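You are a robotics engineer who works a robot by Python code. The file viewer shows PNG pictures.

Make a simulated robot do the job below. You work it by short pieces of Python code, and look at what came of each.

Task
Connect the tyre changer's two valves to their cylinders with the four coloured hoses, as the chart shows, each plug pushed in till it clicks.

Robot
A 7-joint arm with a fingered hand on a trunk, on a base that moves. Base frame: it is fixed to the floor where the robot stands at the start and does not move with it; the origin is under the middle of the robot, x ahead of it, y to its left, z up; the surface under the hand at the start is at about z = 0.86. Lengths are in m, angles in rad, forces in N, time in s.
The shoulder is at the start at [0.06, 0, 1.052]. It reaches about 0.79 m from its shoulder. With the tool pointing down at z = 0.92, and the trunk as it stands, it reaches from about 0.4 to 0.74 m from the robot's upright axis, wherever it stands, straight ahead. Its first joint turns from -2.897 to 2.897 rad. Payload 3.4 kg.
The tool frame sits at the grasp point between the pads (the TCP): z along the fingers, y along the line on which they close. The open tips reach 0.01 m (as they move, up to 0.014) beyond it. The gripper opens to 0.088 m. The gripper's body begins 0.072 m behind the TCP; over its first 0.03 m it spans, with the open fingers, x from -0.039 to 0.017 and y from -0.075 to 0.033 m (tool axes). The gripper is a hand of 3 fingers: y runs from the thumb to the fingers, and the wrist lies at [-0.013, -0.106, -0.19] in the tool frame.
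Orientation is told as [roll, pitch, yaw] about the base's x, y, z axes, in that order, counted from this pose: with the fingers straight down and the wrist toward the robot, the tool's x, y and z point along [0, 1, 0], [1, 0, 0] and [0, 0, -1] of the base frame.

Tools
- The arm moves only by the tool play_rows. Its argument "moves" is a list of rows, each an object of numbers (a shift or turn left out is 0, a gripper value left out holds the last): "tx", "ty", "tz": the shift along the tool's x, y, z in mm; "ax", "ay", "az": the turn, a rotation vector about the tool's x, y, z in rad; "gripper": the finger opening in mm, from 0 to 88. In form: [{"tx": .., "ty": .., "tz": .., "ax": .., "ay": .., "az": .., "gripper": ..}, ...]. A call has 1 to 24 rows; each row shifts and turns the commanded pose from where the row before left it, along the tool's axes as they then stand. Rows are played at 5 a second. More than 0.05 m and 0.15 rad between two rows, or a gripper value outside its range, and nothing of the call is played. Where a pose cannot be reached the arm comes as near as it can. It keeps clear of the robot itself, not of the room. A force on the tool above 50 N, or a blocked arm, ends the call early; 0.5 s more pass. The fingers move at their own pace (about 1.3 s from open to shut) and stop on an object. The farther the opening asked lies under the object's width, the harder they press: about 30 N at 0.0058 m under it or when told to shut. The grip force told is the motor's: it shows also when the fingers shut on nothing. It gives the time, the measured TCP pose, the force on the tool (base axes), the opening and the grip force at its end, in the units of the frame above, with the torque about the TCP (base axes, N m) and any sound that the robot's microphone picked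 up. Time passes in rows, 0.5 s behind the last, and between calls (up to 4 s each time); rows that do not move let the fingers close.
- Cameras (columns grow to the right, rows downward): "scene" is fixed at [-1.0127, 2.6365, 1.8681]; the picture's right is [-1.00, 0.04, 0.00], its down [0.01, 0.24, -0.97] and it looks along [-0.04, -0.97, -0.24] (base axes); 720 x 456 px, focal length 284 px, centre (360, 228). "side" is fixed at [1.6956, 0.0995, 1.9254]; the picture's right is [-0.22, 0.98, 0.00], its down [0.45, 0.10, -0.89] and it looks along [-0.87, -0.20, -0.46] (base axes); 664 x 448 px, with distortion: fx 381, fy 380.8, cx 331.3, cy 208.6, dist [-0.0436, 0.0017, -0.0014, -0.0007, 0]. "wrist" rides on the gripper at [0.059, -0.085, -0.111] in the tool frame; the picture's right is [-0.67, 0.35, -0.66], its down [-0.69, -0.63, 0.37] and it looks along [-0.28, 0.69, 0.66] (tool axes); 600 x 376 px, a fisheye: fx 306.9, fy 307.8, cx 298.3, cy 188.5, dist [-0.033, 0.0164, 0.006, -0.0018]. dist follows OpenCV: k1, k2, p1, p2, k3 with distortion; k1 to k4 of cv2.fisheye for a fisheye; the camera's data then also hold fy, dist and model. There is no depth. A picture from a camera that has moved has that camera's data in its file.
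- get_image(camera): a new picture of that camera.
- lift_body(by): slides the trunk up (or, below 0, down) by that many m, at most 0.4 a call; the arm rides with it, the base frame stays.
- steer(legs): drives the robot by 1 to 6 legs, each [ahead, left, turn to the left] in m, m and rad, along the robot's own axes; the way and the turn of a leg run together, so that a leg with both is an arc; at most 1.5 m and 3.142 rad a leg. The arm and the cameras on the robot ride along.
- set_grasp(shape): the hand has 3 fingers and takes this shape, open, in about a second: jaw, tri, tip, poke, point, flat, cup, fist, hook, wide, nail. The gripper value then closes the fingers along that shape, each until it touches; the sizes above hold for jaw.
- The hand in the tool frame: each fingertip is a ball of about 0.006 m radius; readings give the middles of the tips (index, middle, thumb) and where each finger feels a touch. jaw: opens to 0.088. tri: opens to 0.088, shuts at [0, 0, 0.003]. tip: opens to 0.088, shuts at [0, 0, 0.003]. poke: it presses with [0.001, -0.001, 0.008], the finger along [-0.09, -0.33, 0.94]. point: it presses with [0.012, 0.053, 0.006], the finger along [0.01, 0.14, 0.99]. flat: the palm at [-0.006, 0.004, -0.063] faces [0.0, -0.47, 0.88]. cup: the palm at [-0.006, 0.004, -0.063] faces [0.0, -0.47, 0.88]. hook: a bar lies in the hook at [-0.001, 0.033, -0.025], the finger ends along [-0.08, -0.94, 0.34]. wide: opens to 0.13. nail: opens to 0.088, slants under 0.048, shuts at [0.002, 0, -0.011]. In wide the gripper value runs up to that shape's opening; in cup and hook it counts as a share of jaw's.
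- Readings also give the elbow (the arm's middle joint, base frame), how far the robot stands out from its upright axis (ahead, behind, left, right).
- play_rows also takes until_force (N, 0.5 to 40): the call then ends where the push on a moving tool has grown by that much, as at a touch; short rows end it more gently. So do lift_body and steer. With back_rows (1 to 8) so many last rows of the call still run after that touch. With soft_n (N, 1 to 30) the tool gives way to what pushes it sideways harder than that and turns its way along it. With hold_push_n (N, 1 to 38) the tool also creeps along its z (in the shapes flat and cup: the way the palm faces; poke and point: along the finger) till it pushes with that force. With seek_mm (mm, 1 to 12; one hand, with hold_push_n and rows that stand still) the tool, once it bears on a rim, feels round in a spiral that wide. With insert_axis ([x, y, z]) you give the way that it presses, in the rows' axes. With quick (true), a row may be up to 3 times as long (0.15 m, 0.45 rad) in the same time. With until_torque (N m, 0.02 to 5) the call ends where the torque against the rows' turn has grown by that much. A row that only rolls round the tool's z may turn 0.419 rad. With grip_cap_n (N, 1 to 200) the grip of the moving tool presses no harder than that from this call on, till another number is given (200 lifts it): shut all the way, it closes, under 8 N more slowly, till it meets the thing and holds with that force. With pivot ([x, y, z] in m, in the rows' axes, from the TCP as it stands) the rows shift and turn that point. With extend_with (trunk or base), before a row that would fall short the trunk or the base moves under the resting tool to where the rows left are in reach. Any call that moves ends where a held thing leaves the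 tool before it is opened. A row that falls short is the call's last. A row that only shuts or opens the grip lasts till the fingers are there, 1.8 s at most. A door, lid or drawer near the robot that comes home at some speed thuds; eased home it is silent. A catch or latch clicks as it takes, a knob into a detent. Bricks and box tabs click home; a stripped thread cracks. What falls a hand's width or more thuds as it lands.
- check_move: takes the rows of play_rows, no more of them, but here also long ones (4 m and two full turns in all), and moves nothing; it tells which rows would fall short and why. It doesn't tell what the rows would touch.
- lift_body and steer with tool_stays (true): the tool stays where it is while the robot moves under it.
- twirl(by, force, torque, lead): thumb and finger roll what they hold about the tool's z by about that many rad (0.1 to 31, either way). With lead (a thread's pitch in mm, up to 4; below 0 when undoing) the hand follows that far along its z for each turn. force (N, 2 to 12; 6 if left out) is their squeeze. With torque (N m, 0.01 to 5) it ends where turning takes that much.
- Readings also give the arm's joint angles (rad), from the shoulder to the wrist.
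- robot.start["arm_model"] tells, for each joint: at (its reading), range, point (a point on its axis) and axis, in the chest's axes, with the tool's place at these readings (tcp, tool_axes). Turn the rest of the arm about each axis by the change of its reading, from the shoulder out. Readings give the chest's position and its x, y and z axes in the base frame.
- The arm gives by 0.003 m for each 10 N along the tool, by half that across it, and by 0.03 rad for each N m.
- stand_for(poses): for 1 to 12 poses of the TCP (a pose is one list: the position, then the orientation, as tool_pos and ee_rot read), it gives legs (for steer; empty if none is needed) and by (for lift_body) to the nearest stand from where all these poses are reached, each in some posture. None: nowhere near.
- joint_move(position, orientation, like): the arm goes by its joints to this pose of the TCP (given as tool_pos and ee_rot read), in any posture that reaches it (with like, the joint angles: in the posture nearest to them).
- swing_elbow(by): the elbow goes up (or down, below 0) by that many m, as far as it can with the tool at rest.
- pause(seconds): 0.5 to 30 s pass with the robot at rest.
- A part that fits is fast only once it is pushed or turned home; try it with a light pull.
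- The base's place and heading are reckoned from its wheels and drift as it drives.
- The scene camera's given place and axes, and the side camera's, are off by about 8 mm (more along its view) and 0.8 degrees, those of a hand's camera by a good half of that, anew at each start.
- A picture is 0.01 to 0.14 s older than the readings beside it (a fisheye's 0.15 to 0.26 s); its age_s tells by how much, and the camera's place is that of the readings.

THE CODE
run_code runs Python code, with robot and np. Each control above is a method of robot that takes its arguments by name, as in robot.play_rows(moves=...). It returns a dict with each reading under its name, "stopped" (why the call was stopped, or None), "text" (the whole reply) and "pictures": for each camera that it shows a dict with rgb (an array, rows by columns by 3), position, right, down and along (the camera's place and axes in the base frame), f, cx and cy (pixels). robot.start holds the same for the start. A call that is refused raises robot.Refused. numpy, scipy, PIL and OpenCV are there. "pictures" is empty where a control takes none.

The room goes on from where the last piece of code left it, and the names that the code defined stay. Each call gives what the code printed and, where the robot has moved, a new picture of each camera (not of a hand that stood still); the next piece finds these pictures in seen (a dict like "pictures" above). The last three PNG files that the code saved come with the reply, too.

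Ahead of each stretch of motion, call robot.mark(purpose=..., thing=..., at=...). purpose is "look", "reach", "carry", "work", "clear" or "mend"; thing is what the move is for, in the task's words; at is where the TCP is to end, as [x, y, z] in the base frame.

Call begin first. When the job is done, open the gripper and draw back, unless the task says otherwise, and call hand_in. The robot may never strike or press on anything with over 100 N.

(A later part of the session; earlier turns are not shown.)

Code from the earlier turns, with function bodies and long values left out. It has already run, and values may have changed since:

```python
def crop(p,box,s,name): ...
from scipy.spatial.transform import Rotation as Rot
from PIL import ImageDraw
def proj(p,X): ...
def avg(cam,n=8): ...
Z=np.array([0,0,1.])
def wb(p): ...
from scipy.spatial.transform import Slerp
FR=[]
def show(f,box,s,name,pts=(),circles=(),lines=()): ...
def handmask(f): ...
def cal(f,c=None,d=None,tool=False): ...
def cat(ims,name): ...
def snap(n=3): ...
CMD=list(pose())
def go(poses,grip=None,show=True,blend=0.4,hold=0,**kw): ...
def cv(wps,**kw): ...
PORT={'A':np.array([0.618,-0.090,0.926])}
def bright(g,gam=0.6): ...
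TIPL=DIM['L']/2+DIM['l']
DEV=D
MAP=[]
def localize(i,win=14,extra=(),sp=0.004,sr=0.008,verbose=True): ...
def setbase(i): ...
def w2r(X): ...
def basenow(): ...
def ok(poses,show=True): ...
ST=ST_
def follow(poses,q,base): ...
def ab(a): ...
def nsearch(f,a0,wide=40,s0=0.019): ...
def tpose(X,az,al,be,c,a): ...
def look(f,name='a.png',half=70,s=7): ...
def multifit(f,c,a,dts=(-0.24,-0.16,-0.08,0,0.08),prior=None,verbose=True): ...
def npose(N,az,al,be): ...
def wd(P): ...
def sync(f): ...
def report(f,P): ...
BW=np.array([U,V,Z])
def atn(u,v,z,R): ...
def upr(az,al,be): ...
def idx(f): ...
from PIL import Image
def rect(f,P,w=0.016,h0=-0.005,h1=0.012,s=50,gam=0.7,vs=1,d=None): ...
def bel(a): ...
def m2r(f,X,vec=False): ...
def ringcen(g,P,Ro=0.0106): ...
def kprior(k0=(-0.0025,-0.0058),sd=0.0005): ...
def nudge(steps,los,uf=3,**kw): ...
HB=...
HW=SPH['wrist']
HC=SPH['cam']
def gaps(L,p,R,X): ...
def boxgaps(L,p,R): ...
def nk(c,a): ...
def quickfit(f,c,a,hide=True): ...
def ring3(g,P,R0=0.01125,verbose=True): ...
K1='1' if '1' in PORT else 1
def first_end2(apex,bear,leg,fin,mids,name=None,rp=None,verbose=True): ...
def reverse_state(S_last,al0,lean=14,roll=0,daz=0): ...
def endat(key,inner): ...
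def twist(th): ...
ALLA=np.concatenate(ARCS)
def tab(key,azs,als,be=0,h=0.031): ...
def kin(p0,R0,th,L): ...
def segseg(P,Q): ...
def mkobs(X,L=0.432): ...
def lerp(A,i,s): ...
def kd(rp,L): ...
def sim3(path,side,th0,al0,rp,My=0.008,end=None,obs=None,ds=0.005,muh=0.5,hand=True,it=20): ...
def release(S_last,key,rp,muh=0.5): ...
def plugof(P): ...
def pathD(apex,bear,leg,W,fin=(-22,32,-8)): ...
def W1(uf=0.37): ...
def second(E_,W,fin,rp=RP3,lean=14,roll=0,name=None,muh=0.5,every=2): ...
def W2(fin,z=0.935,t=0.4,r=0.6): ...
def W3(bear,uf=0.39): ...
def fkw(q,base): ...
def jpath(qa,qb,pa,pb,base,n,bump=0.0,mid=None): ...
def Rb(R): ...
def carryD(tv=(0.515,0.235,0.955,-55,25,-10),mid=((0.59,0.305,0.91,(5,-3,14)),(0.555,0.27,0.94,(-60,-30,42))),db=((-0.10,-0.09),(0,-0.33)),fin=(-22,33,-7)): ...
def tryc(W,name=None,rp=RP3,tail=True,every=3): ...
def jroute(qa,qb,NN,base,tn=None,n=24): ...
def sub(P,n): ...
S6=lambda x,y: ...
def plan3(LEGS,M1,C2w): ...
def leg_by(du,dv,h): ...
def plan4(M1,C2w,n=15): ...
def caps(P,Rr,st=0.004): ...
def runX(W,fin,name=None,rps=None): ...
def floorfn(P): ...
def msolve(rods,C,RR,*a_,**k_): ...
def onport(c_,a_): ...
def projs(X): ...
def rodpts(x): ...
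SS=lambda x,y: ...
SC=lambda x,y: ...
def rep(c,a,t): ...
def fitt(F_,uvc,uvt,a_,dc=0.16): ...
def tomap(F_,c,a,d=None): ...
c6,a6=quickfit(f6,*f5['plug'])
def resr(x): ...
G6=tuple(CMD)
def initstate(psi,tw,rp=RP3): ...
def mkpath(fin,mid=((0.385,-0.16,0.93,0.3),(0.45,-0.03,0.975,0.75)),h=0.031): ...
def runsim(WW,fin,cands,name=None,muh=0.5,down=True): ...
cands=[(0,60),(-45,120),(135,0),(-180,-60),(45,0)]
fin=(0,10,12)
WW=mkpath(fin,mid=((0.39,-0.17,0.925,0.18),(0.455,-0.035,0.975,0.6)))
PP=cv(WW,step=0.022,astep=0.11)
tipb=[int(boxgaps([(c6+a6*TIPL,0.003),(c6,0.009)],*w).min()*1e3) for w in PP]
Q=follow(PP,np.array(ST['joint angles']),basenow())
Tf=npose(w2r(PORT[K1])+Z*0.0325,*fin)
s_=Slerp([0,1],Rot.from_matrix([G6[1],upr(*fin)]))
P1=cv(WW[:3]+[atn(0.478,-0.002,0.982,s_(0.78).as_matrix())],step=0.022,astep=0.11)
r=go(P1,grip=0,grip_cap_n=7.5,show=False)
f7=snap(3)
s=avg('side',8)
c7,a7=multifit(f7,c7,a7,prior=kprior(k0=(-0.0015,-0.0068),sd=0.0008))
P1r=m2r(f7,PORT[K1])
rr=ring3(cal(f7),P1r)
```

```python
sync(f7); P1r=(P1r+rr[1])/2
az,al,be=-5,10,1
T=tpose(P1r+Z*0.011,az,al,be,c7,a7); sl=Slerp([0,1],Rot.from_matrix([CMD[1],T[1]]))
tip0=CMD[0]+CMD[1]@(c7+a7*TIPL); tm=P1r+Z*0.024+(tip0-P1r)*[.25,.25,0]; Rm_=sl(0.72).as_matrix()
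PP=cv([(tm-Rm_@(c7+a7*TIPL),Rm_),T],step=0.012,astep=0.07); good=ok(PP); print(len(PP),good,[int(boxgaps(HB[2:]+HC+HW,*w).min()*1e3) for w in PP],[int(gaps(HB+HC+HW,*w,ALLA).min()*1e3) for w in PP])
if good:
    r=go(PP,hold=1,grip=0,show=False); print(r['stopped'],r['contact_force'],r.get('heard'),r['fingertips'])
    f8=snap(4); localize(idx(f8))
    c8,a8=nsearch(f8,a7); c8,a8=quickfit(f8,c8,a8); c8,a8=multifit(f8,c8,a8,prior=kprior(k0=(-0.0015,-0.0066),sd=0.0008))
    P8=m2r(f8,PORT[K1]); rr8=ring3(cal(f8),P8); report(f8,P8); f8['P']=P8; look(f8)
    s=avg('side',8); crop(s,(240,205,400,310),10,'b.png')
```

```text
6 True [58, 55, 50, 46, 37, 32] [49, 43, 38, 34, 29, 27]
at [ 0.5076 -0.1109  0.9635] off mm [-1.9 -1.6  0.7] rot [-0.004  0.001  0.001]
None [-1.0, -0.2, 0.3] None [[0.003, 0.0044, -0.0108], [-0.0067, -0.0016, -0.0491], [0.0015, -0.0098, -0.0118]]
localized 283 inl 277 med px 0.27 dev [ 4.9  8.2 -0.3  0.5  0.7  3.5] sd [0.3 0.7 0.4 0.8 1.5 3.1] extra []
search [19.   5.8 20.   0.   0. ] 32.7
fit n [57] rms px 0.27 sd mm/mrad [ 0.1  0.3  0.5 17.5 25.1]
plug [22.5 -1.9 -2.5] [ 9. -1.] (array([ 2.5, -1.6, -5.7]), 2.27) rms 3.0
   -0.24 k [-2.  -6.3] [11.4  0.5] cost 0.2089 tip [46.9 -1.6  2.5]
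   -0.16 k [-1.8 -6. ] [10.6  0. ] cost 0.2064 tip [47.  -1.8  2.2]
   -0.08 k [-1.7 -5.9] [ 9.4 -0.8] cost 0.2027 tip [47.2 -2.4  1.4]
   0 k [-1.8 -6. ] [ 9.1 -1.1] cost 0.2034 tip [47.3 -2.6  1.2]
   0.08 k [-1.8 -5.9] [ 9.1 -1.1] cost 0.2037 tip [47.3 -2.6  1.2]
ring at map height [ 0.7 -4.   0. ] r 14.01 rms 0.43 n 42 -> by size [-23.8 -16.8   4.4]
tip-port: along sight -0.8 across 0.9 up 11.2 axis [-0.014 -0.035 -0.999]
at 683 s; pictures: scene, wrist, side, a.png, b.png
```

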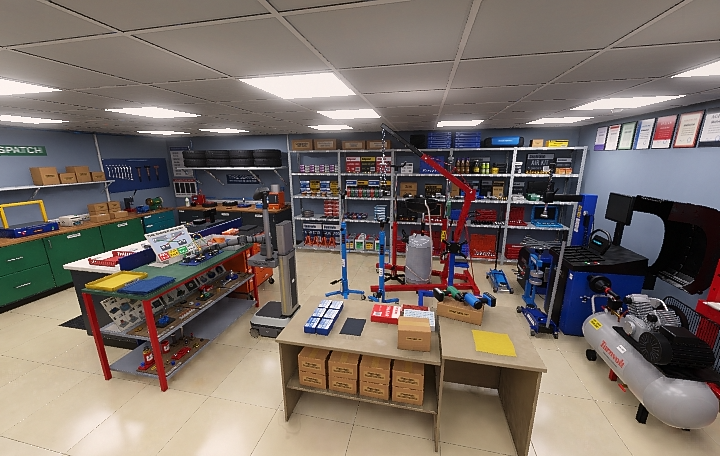

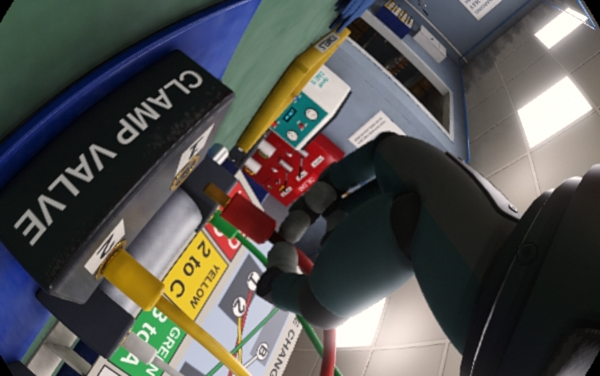

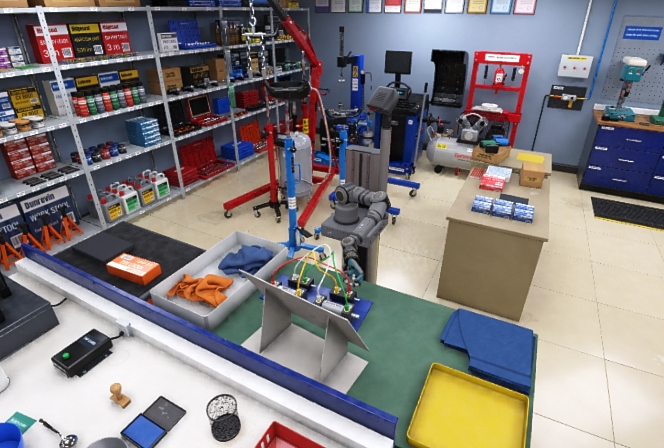

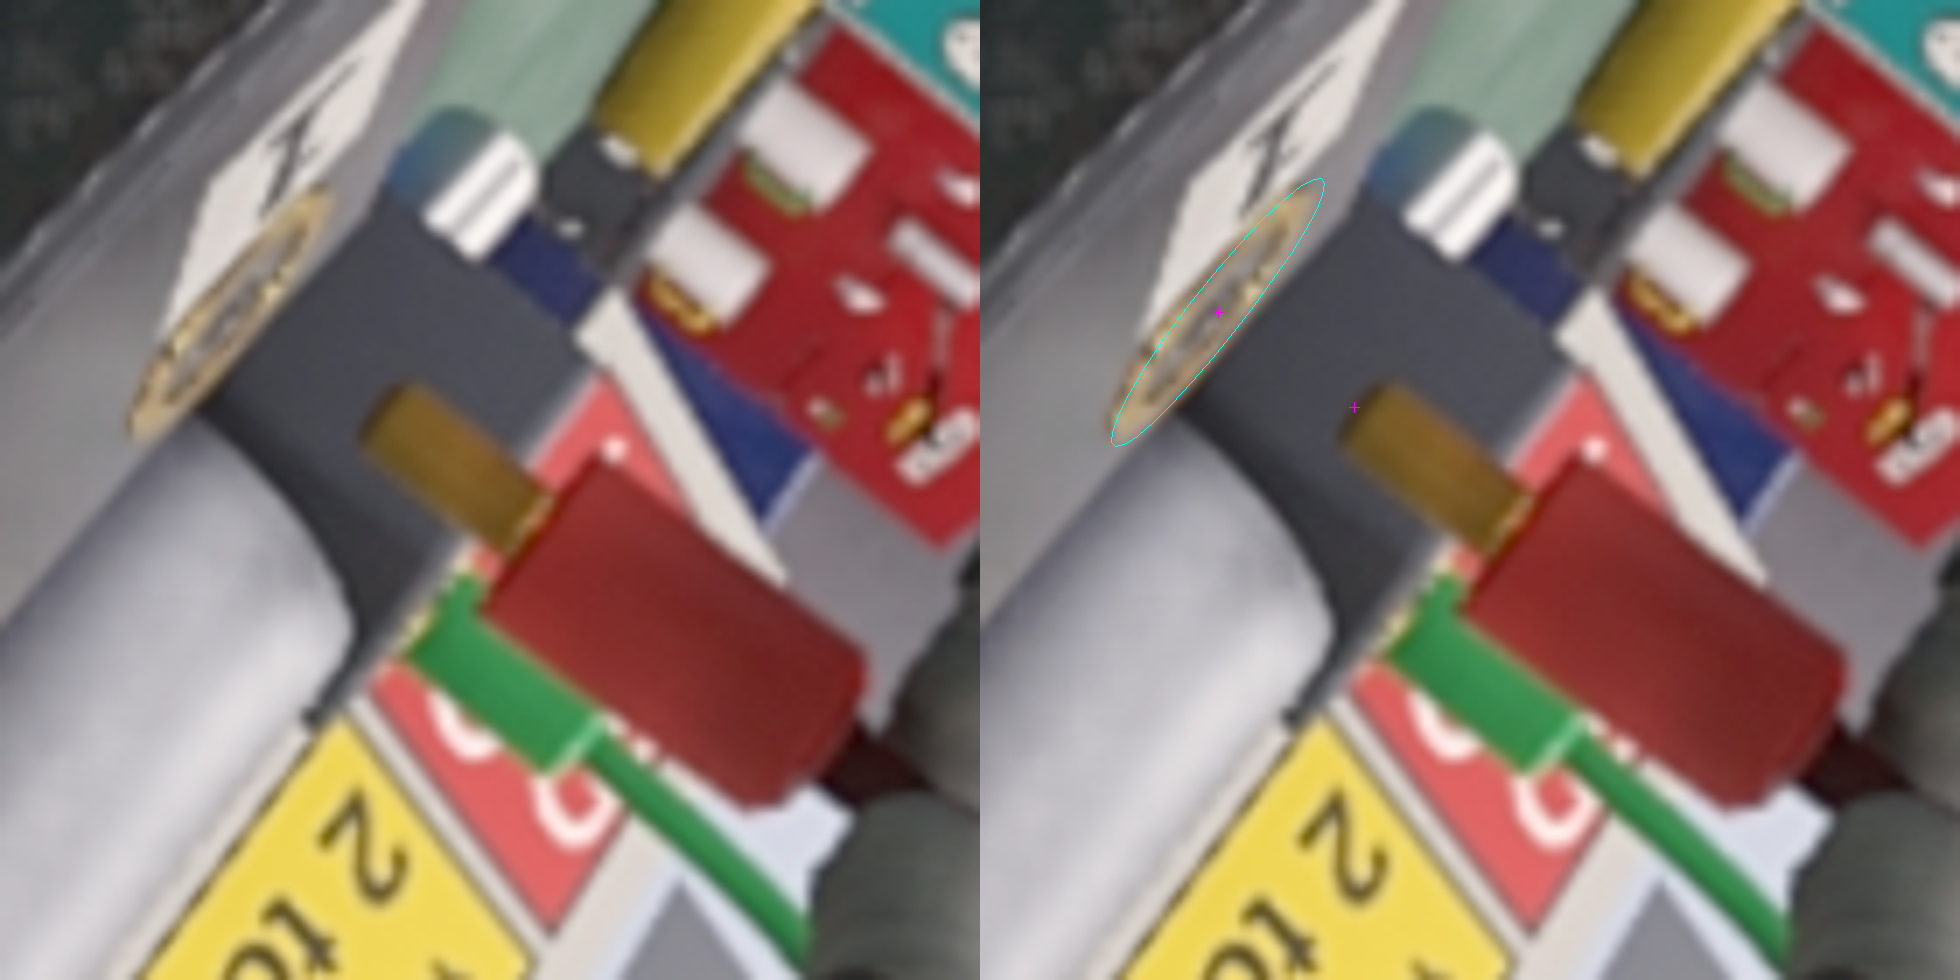

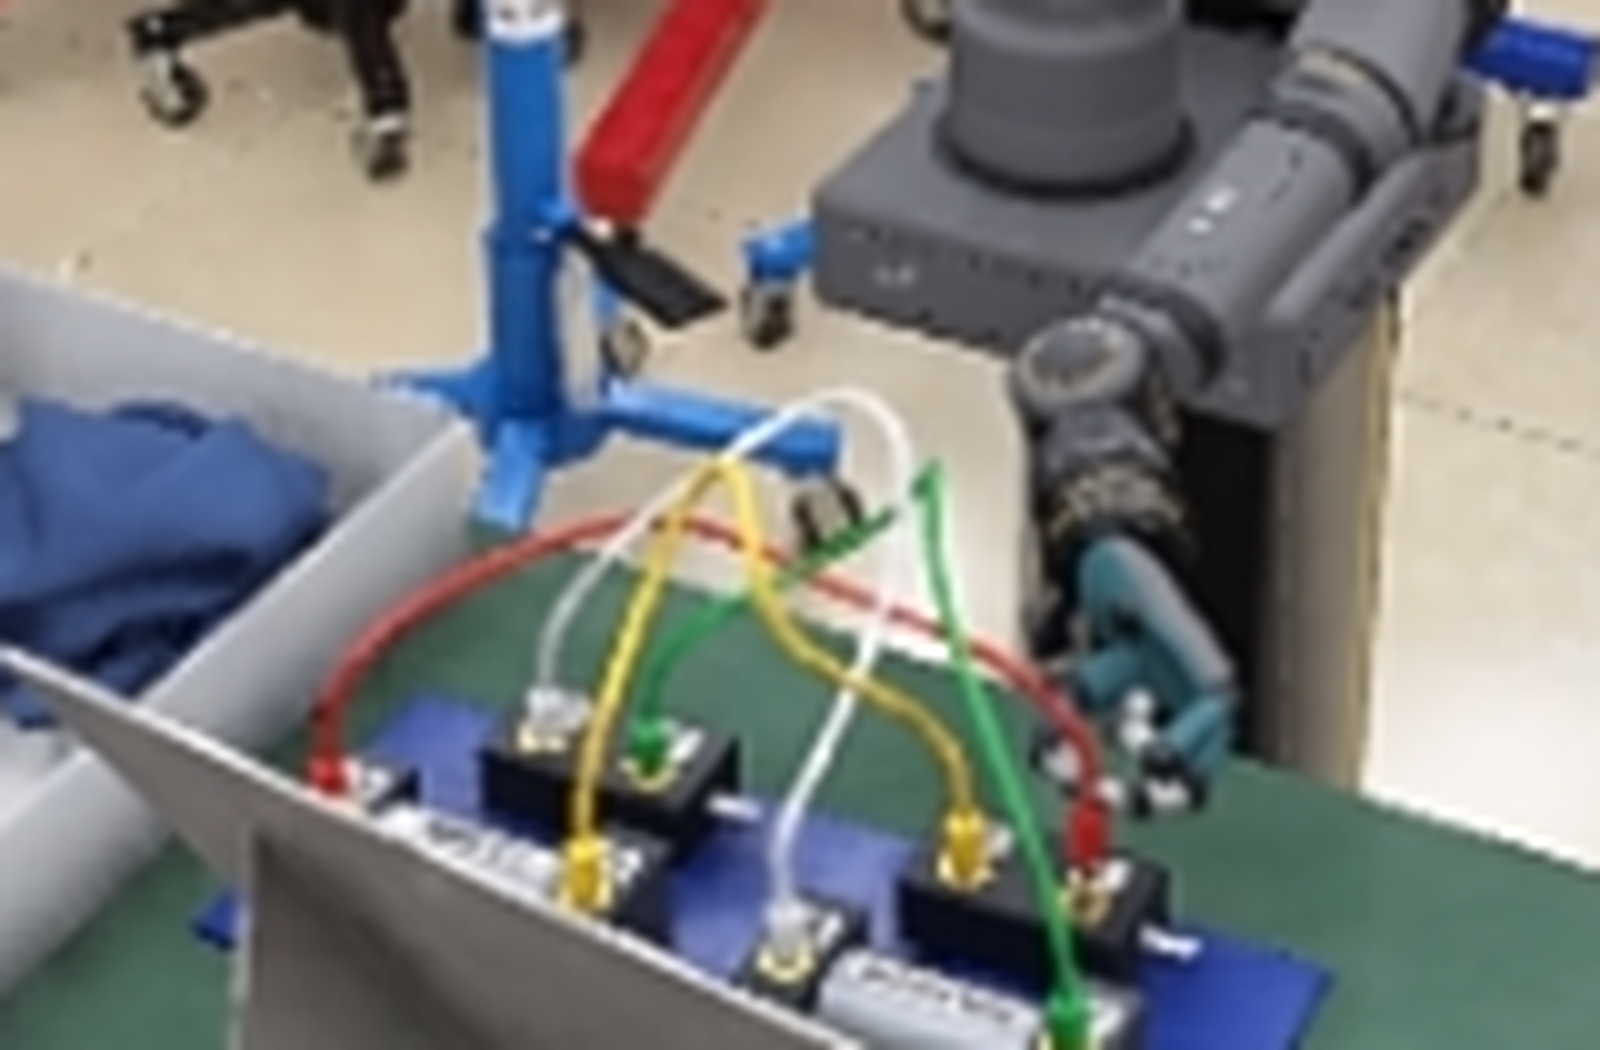

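```python
I=rect(f8,P8,w=0.016,h0=-0.005,h1=0.027,s=36,gam=0.6); im=Image.fromarray(I); d=ImageDraw.Draw(im)
for x in (-11.25,0,11.25): d.line([((16+x)*36,27*36-90),((16+x)*36,27*36-50)],fill=(0,255,255)); d.line([((16+x)*36,27*36+60),((16+x)*36,27*36+110)],fill=(0,255,255))
d.line([(0,27*36),(100,27*36)],fill=(0,255,255))
im.save('a.png')
# port 1 seen from other frames
X=PORT[K1]; out=[]
for i,F_ in enumerate(FR):
    if i not in DEV: continue
    g_=cal(F_,d=DEV[i]); D_=X-g_['position']; rg=np.linalg.norm(D_); uv=proj(g_,X)
    if rg<0.26 and -D_[2]/rg>0.25 and 30<uv[0]<570 and 30<uv[1]<346 and handmask(F_)[int(uv[1]),int(uv[0])]:
        try: rc=ringcen(g_,X)
        except Exception as e: rc=None
        if rc is not None and rc[3]>45 and abs(rc[1]-0.01125)<0.0007: out.append((i,np.round(wb(rc[0]-X)*1e3,1),round(rc[1]*1e3,2),round(rc[2],2),rc[3],round(rg,3),bel(D_/rg)))
for o in out: print(o)
```

```text
(13, array([0.1, 0.1, 0. ]), np.float64(11.29), np.float64(0.43), 64, np.float64(0.244), array([-84. , -30.2]))
(27, array([-0.1,  0. ,  0. ]), np.float64(11.47), np.float64(0.29), 64, np.float64(0.225), array([  0.7, -36.2]))
(28, array([-0.1,  0.2,  0. ]), np.float64(11.44), np.float64(0.3), 64, np.float64(0.225), array([  0.7, -36.2]))
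(112, array([ 0.2, -0.3,  0. ]), np.float64(11.22), np.float64(0.42), 64, np.float64(0.133), array([-48.8, -33.8]))
(113, array([-0.1,  0.1,  0. ]), np.float64(11.04), np.float64(0.55), 64, np.float64(0.099), array([-50.5, -18.5]))
(236, array([-0.1, -1. ,  0. ]), np.float64(11.33), np.float64(0.4), 64, np.float64(0.211), array([ 33. , -23.1]))
at 683 s; pictures: a.png
```

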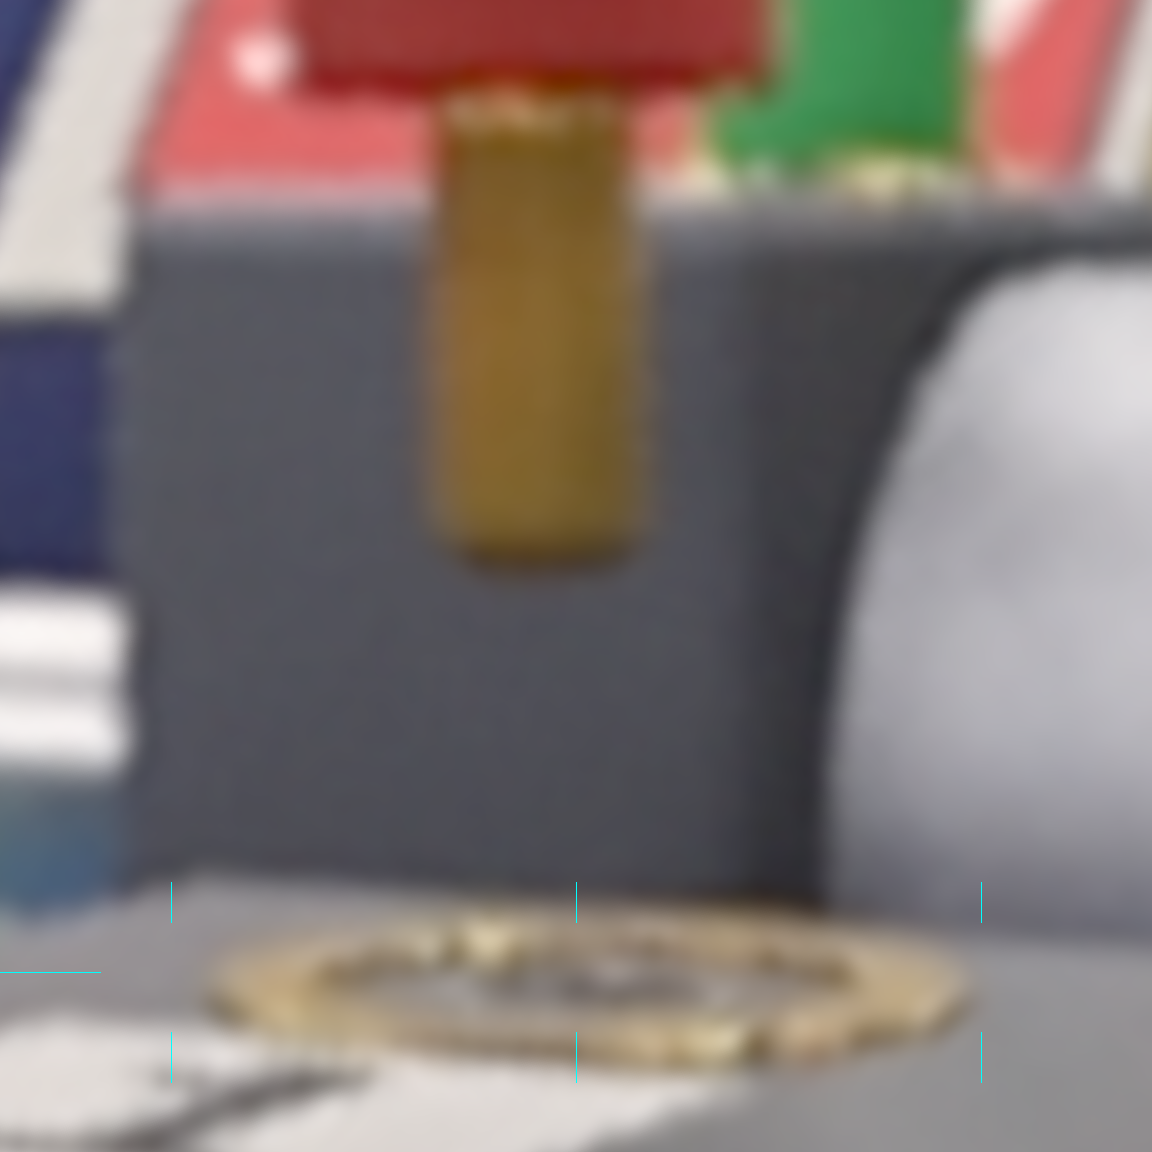

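```python
sync(f8); los=f8['los']
r=nudge([(0,-0.8,-4),(0,-1.3,-7.5),(0,-1.3,-9)],los,grip=0,show=False); print(r['stopped'],r['contact_force'])
f9=snap(4); localize(idx(f9)); c9,a9=quickfit(f9,c8,a8); c9,a9=multifit(f9,c9,a9,dts=(-0.08,0),prior=kprior(k0=(-0.0015,-0.0064),sd=0.0008))
P9=m2r(f9,PORT[K1]); report(f9,P9)
def rv(F_,P_,name='a.png',h1=0.022):
    I=rect(F_,P_,w=0.016,h0=-0.005,h1=h1,s=36,gam=0.6); im=Image.fromarray(I); d=ImageDraw.Draw(im); y=h1*36000
    for x in (-11.25,0,11.25): d.line([((16+x)*36,y+100),((16+x)*36,y+160)],fill=(0,255,255))
    d.line([(0,y),(100,y)],fill=(0,255,255)); im.save(name)
rv(f9,P9)
```

```text
at [ 0.5082 -0.1111  0.9547] off mm [0.2 1.  0.2] rot [-0.002 -0.001 -0.   ]
None [-0.8, -1.0, 0.0]
localized 235 inl 227 med px 0.27 dev [4.3 6.6 0.2 1.4 0.2 5.7] sd [0.3 0.8 0.4 0.9 1.6 3.6] extra []
fit n [57] rms px 0.27 sd mm/mrad [ 0.1  0.3  0.4 12.5 18.7]
plug [22.7 -2.3 -2.7] [ 8.3 -2. ] (array([ 2.5, -1.6, -5.7]), 2.29) rms 2.6
   -0.08 k [-1.9 -5.9] [ 7.5 -2.4] cost 0.1465 tip [47.7 -3.8 -0. ]
   0 k [-1.8 -5.9] [ 7.9 -2.3] cost 0.1467 tip [47.5 -3.6  0.3]
tip-port: along sight -3.2 across -1.2 up 2.7 axis [-0.047 -0.061 -0.997]
at 684 s; pictures: scene, wrist, side, a.png
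```

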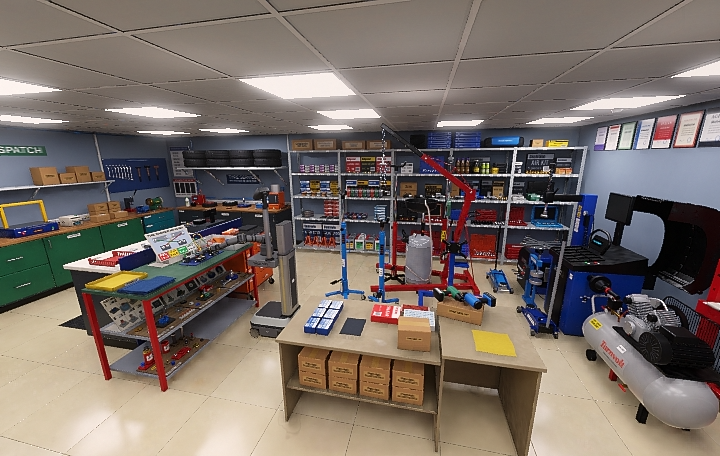

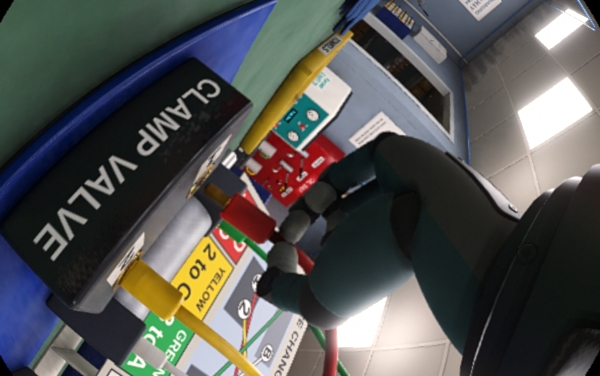

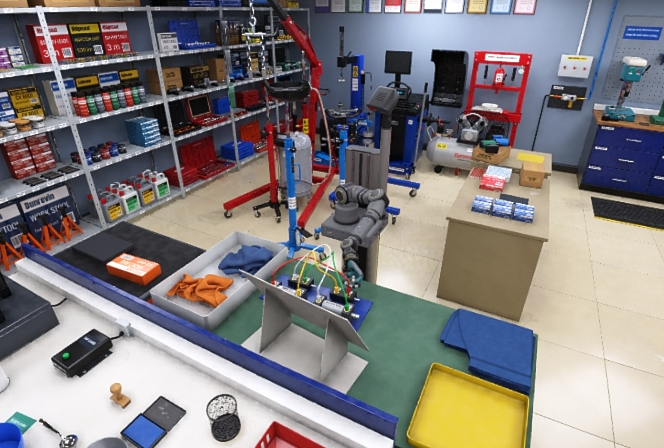

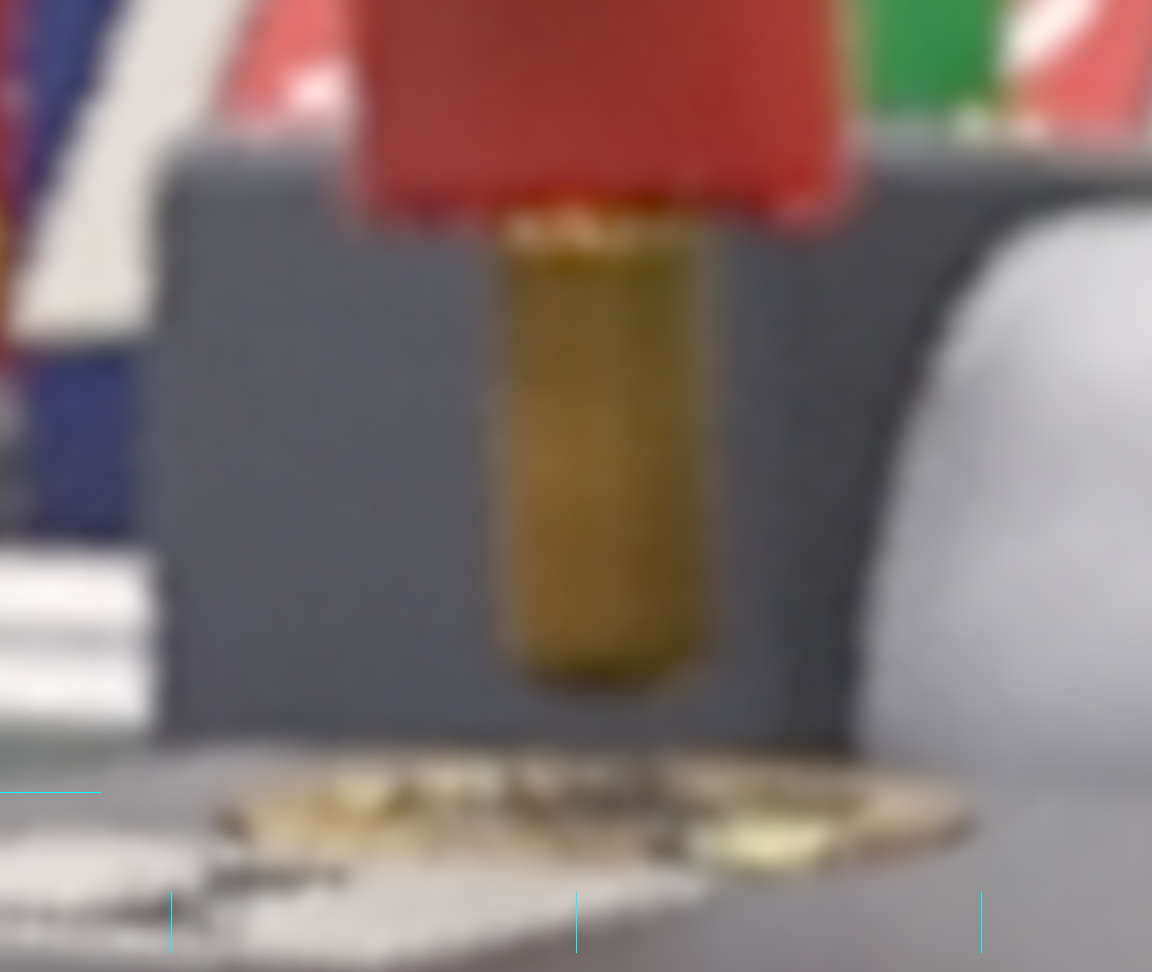

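```python
sync(f9); los=f9['los']
r=nudge([(1.4,0.3,-1.0),(1.5,0.3,-3),(1.5,0.3,-5),(1.5,0.3,-7)],los,grip=0,show=False); print(r['stopped'],r['contact_force'],r.get('heard'),r['fingertips'])
f10=snap(4); localize(idx(f10))
P10=m2r(f10,PORT[K1]); rv(f10,P10,h1=0.036)
c10,a10=quickfit(f10,c9,a9); report(f10,P10)
```

```text
at [ 0.5115 -0.109   0.9499] off mm [1.9 1.5 2.2] rot [0.002 0.001 0.001]
stopped in row 4: the force on the tool changed by as much as was asked; the commanded pose now lies on the row's line, as far along as the tool got [-0.3, 0.3, 2.0] None [[0.003, 0.0044, -0.0108], [-0.0067, -0.0016, -0.0491], [0.0015, -0.0098, -0.0118]]
localized 212 inl 206 med px 0.26 dev [2.  5.4 0.4 0.4 0.4 4.5] sd [0.3 0.8 0.4 0.9 1.5 3.2] extra []
fit n [57] rms px 0.34 sd mm/mrad [ 0.2  0.4  0.5 15.5 24.3]
plug [21.9 -2.7 -3.3] [ 7.3 -2.5] (array([ 2.5, -1.9, -5.8]), 2.11) rms 3.1
tip-port: along sight -2.0 across -0.5 up -0.9 axis [-0.052 -0.062 -0.997]
at 685 s; pictures: scene, wrist, side, a.png
```

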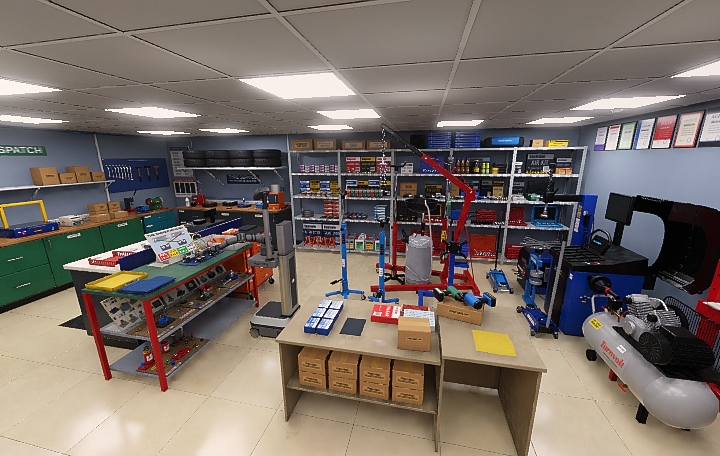

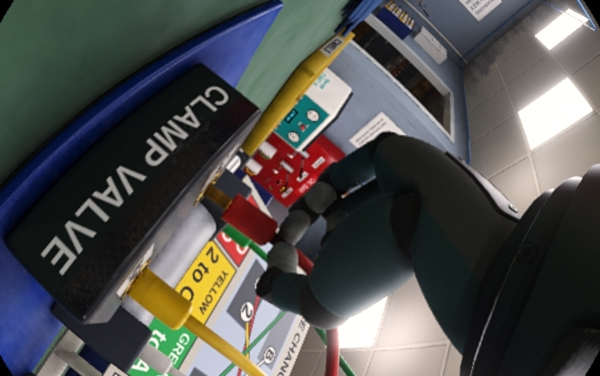

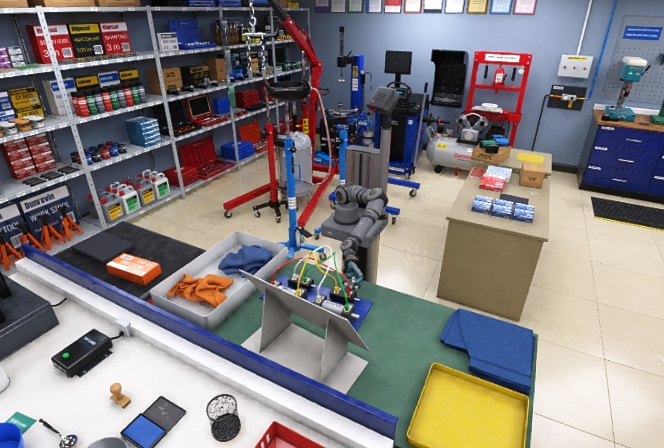

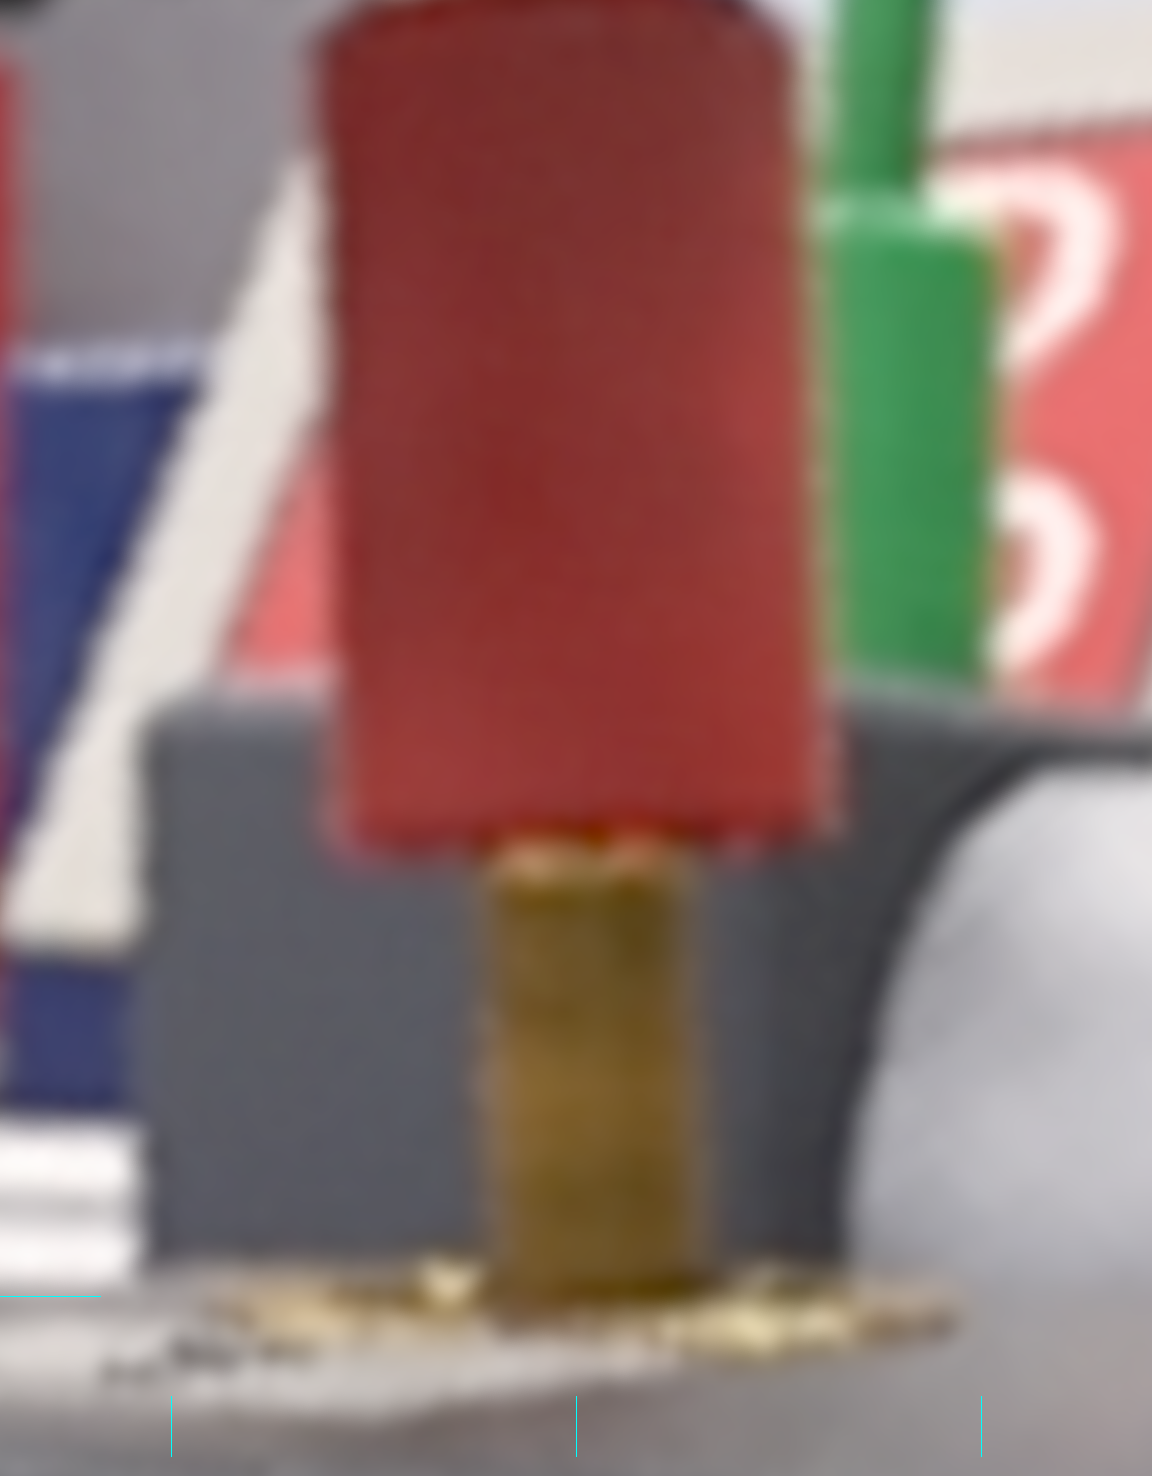

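```python
sync(f10); los=f10['los']
r=nudge([(0.3,0.1,1.6),(1.3,0.5,1.6),(1.3,0.5,-0.5),(1.3,0.5,-2.3),(1.3,0.5,-4)],los,uf=4,grip=0,show=False); print(r['stopped'],r['contact_force'],r.get('heard'),r['fingertips'])
f11=snap(4); localize(idx(f11))
P11=m2r(f11,PORT[K1]); rv(f11,P11,h1=0.036)
c11,a11=quickfit(f11,c10,a10); report(f11,P11)
for F_ in (f8,f9,f10,f11): print(np.round(wb(F_['tp']+DEV[idx(F_)][:3])*1e3,1))
```

```text
at [ 0.5115 -0.1098  0.9503] off mm [-1.1 -1.7  4.4] rot [-0.    -0.001 -0.   ]
stopped in row 5: the force on the tool changed by as much as was asked; the commanded pose now lies on the row's line, as far along as the tool got [-0.1, -0.7, 3.3] None [[0.003, 0.0044, -0.0108], [-0.0067, -0.0016, -0.0491], [0.0015, -0.0098, -0.0118]]
localized 207 inl 201 med px 0.27 dev [ 2.7  7.2 -0.4  1.3  0.7  4.1] sd [0.4 0.8 0.4 0.9 1.5 3.2] extra []
fit n [57] rms px 0.33 sd mm/mrad [ 0.2  0.4  0.6 23.  36.2]
plug [21.6 -3.2 -3.6] [ 8.5 -3.3] (array([ 2.5, -2. , -6.5]), 2.41) rms 2.8
tip-port: along sight -1.2 across -0.6 up -1.0 axis [-0.031 -0.078 -0.996]
[521.8  30.9 963.2]
[522.2  29.2 954.8]
[523.   30.4 950.3]
[523.4  31.5 949.9]
at 687 s; pictures: scene, wrist, side, a.png
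```

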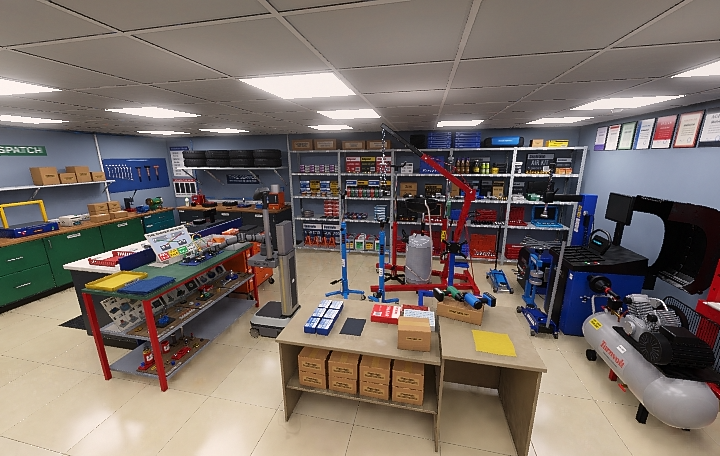

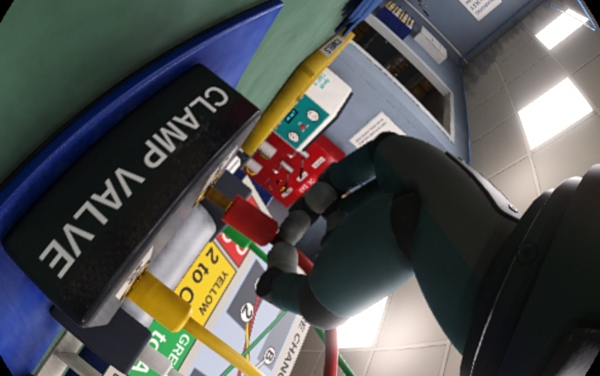

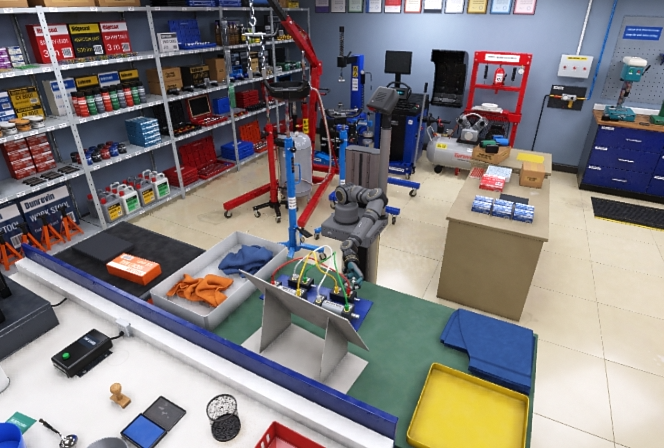

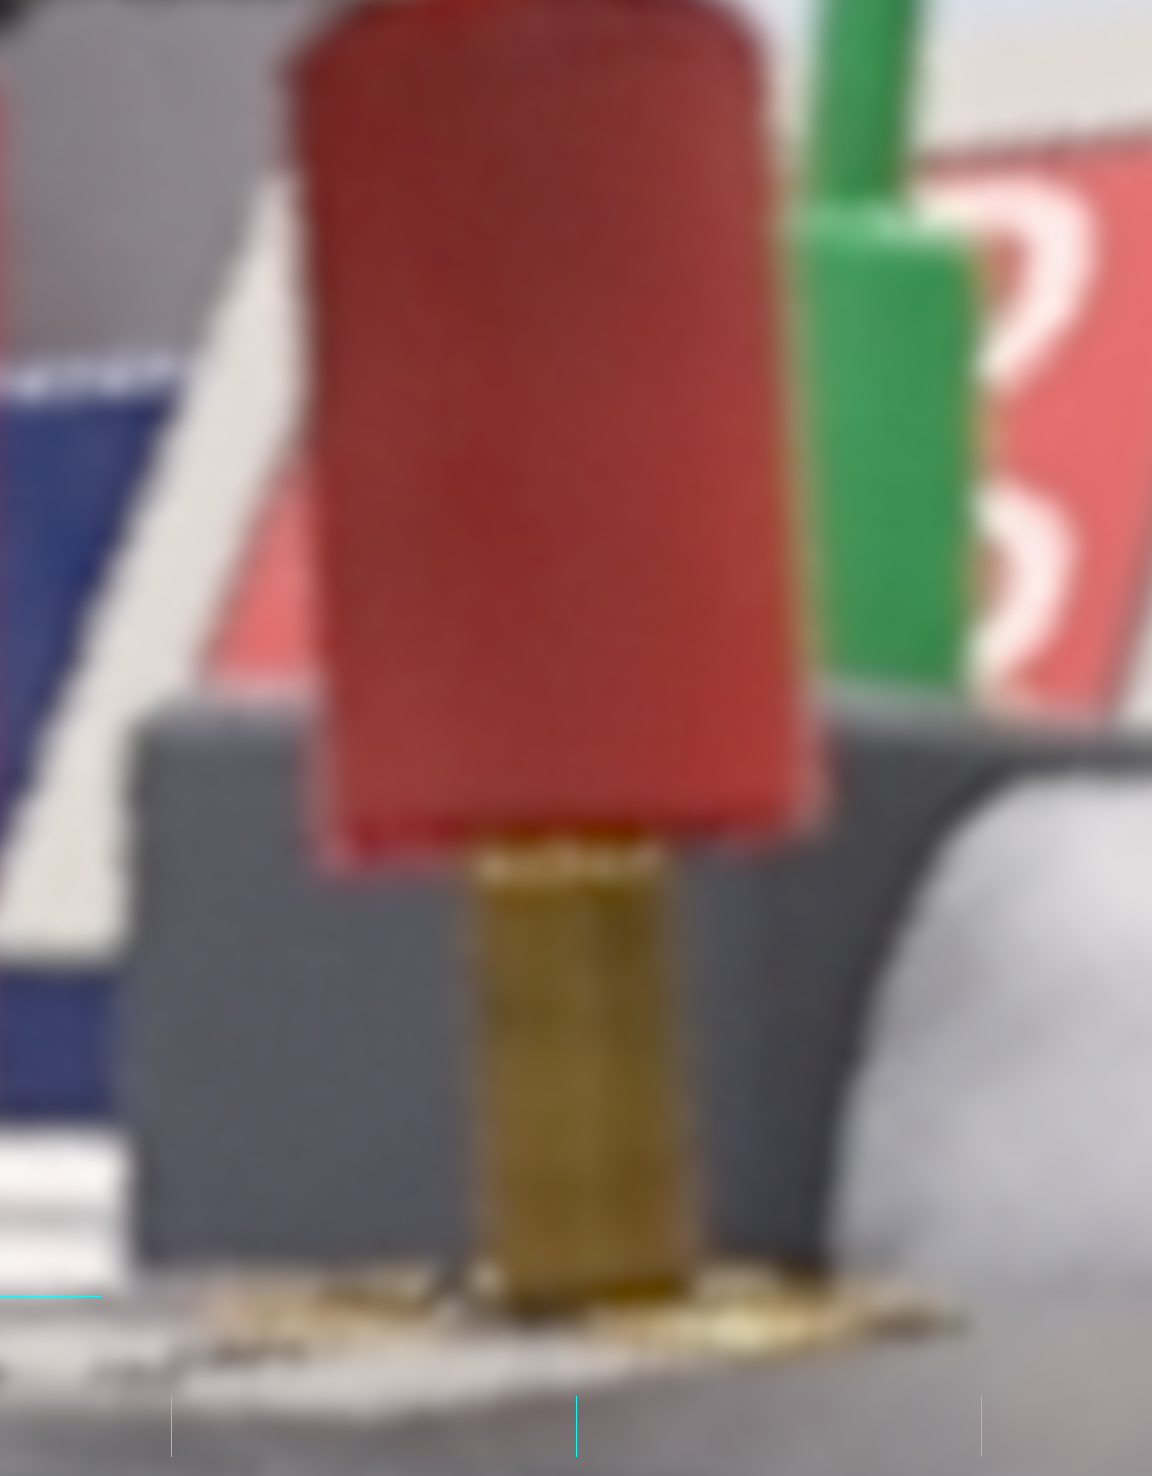

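```python
XM_=np.array([m[0] for m in MAP]); Qm=XM_@BW.T; mv=(Qm[:,0]>0.46)&(Qm[:,0]<0.545)&(Qm[:,1]>-0.06)&(Qm[:,1]<0.08)&(Qm[:,2]<0.93); print(mv.sum(),len(MAP))
print(sorted(set(j for k in np.nonzero(mv)[0] for j,_ in MAP[k][1])))
ims=[show(bright(cal(FR[i],d=DEV[i]),0.7),(0,0,600,376),1,None,pts=list(XM_[mv])+[PORT[K1]]) for i in (27,112,113)]
cat(ims,'a.png')
show(bright(cal(f11,d=DEV[idx(f11)]),0.6),(0,40,330,376),4,'b.png',pts=list(XM_[mv])+[PORT[K1],PORT[2] if 2 in PORT else PORT['2']])
# earlier entries: what the fit said once the pin was in
for i,F_ in enumerate(FR):
    if 'plug' in F_ and i in DEV and F_['st'].get('shape')=='nail' and F_['st']['finger_gap']<0.006:
        cm_,am_=tomap(F_,*F_['plug']); tip=cm_+am_*TIPL
        for k,Pk_ in PORT.items():
            e=tip-Pk_
            if np.linalg.norm(e[:2])<0.008 and -0.009<e[2]<0.002:
                los_=(Pk_-cal(F_,d=DEV[i])['position'])*[1,1,0]; los_/=np.linalg.norm(los_); print(i,k,'along %.1f across %.1f up %.1f'%(e@los_*1e3,e@np.cross(Z,los_)*1e3,e[2]*1e3),nk(*F_['plug'])[0],ab(F_['plug'][1]),F_['st']['contact_force'])
```

```text
0 787
[]
91 B along 0.1 across 0.6 up 0.2 [ 2.5 -3.6 -5.2] [-17.4  18.5] [0.0, 0.3, 1.1]
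93 B along -0.8 across 0.2 up -3.6 [ 2.5 -4.4 -4.6] [-8.4 20.8] [1.2, 0.0, 1.2]
114 2 along 2.4 across -1.3 up -1.1 [ 2.5 -1.8 -5.1] [12.4 -2.8] [0.1, 0.8, 1.7]
115 2 along 1.3 across -1.3 up -1.0 [ 2.5 -1.7 -5.3] [12.1 -5. ] [0.1, -0.6, 3.9]
116 2 along 0.4 across -0.5 up -1.0 [ 2.5 -3.  -7.1] [13. -3.] [0.2, -0.5, -0.6]
117 2 along 2.0 across 0.7 up -1.7 [ 2.5 -1.3 -4.9] [ 8.9 -5.4] [-0.5, -0.6, 3.4]
119 2 along -5.1 across -1.7 up -1.6 [ 2.5 -2.  -6.2] [ 8.2 -6.7] [0.3, -0.3, 4.0]
121 2 along 2.7 across -0.8 up -0.9 [ 2.5 -2.5 -5.9] [18.1  0. ] [-0.9, -0.1, 2.2]
122 2 along -0.4 across -1.2 up -1.1 [ 2.5 -2.1 -5.4] [16.2 -2.1] [0.4, -0.2, -1.5]
183 A along -0.2 across -0.4 up -2.8 [ 2.5 -0.2 -7.7] [-16.4  -0.6] [-0.2, -0.3, 1.5]
184 A along 0.9 across -0.1 up -3.4 [ 2.5  1.  -9.1] [ 5.1 -0.1] [-0.2, -0.4, 4.6]
197 3 along -0.8 across 1.3 up -3.1 [ 2.5 -0.5 -7.6] [ 32.8 -16. ] [-0.6, 0.1, 2.0]
221 D along 1.0 across 0.3 up -1.5 [ 2.5 -2.2 -7.8] [ 28.5 -10.2] [-0.8, 0.6, 2.1]
239 1 along -2.0 across -0.5 up -0.9 [ 2.5 -1.9 -5.8] [ 7.3 -2.5] [-0.3, 0.3, 2.0]
240 1 along -1.2 across -0.6 up -1.0 [ 2.5 -2.  -6.5] [ 8.5 -3.3] [-0.1, -0.7, 3.3]
at 687 s; pictures: a.png, b.png
```

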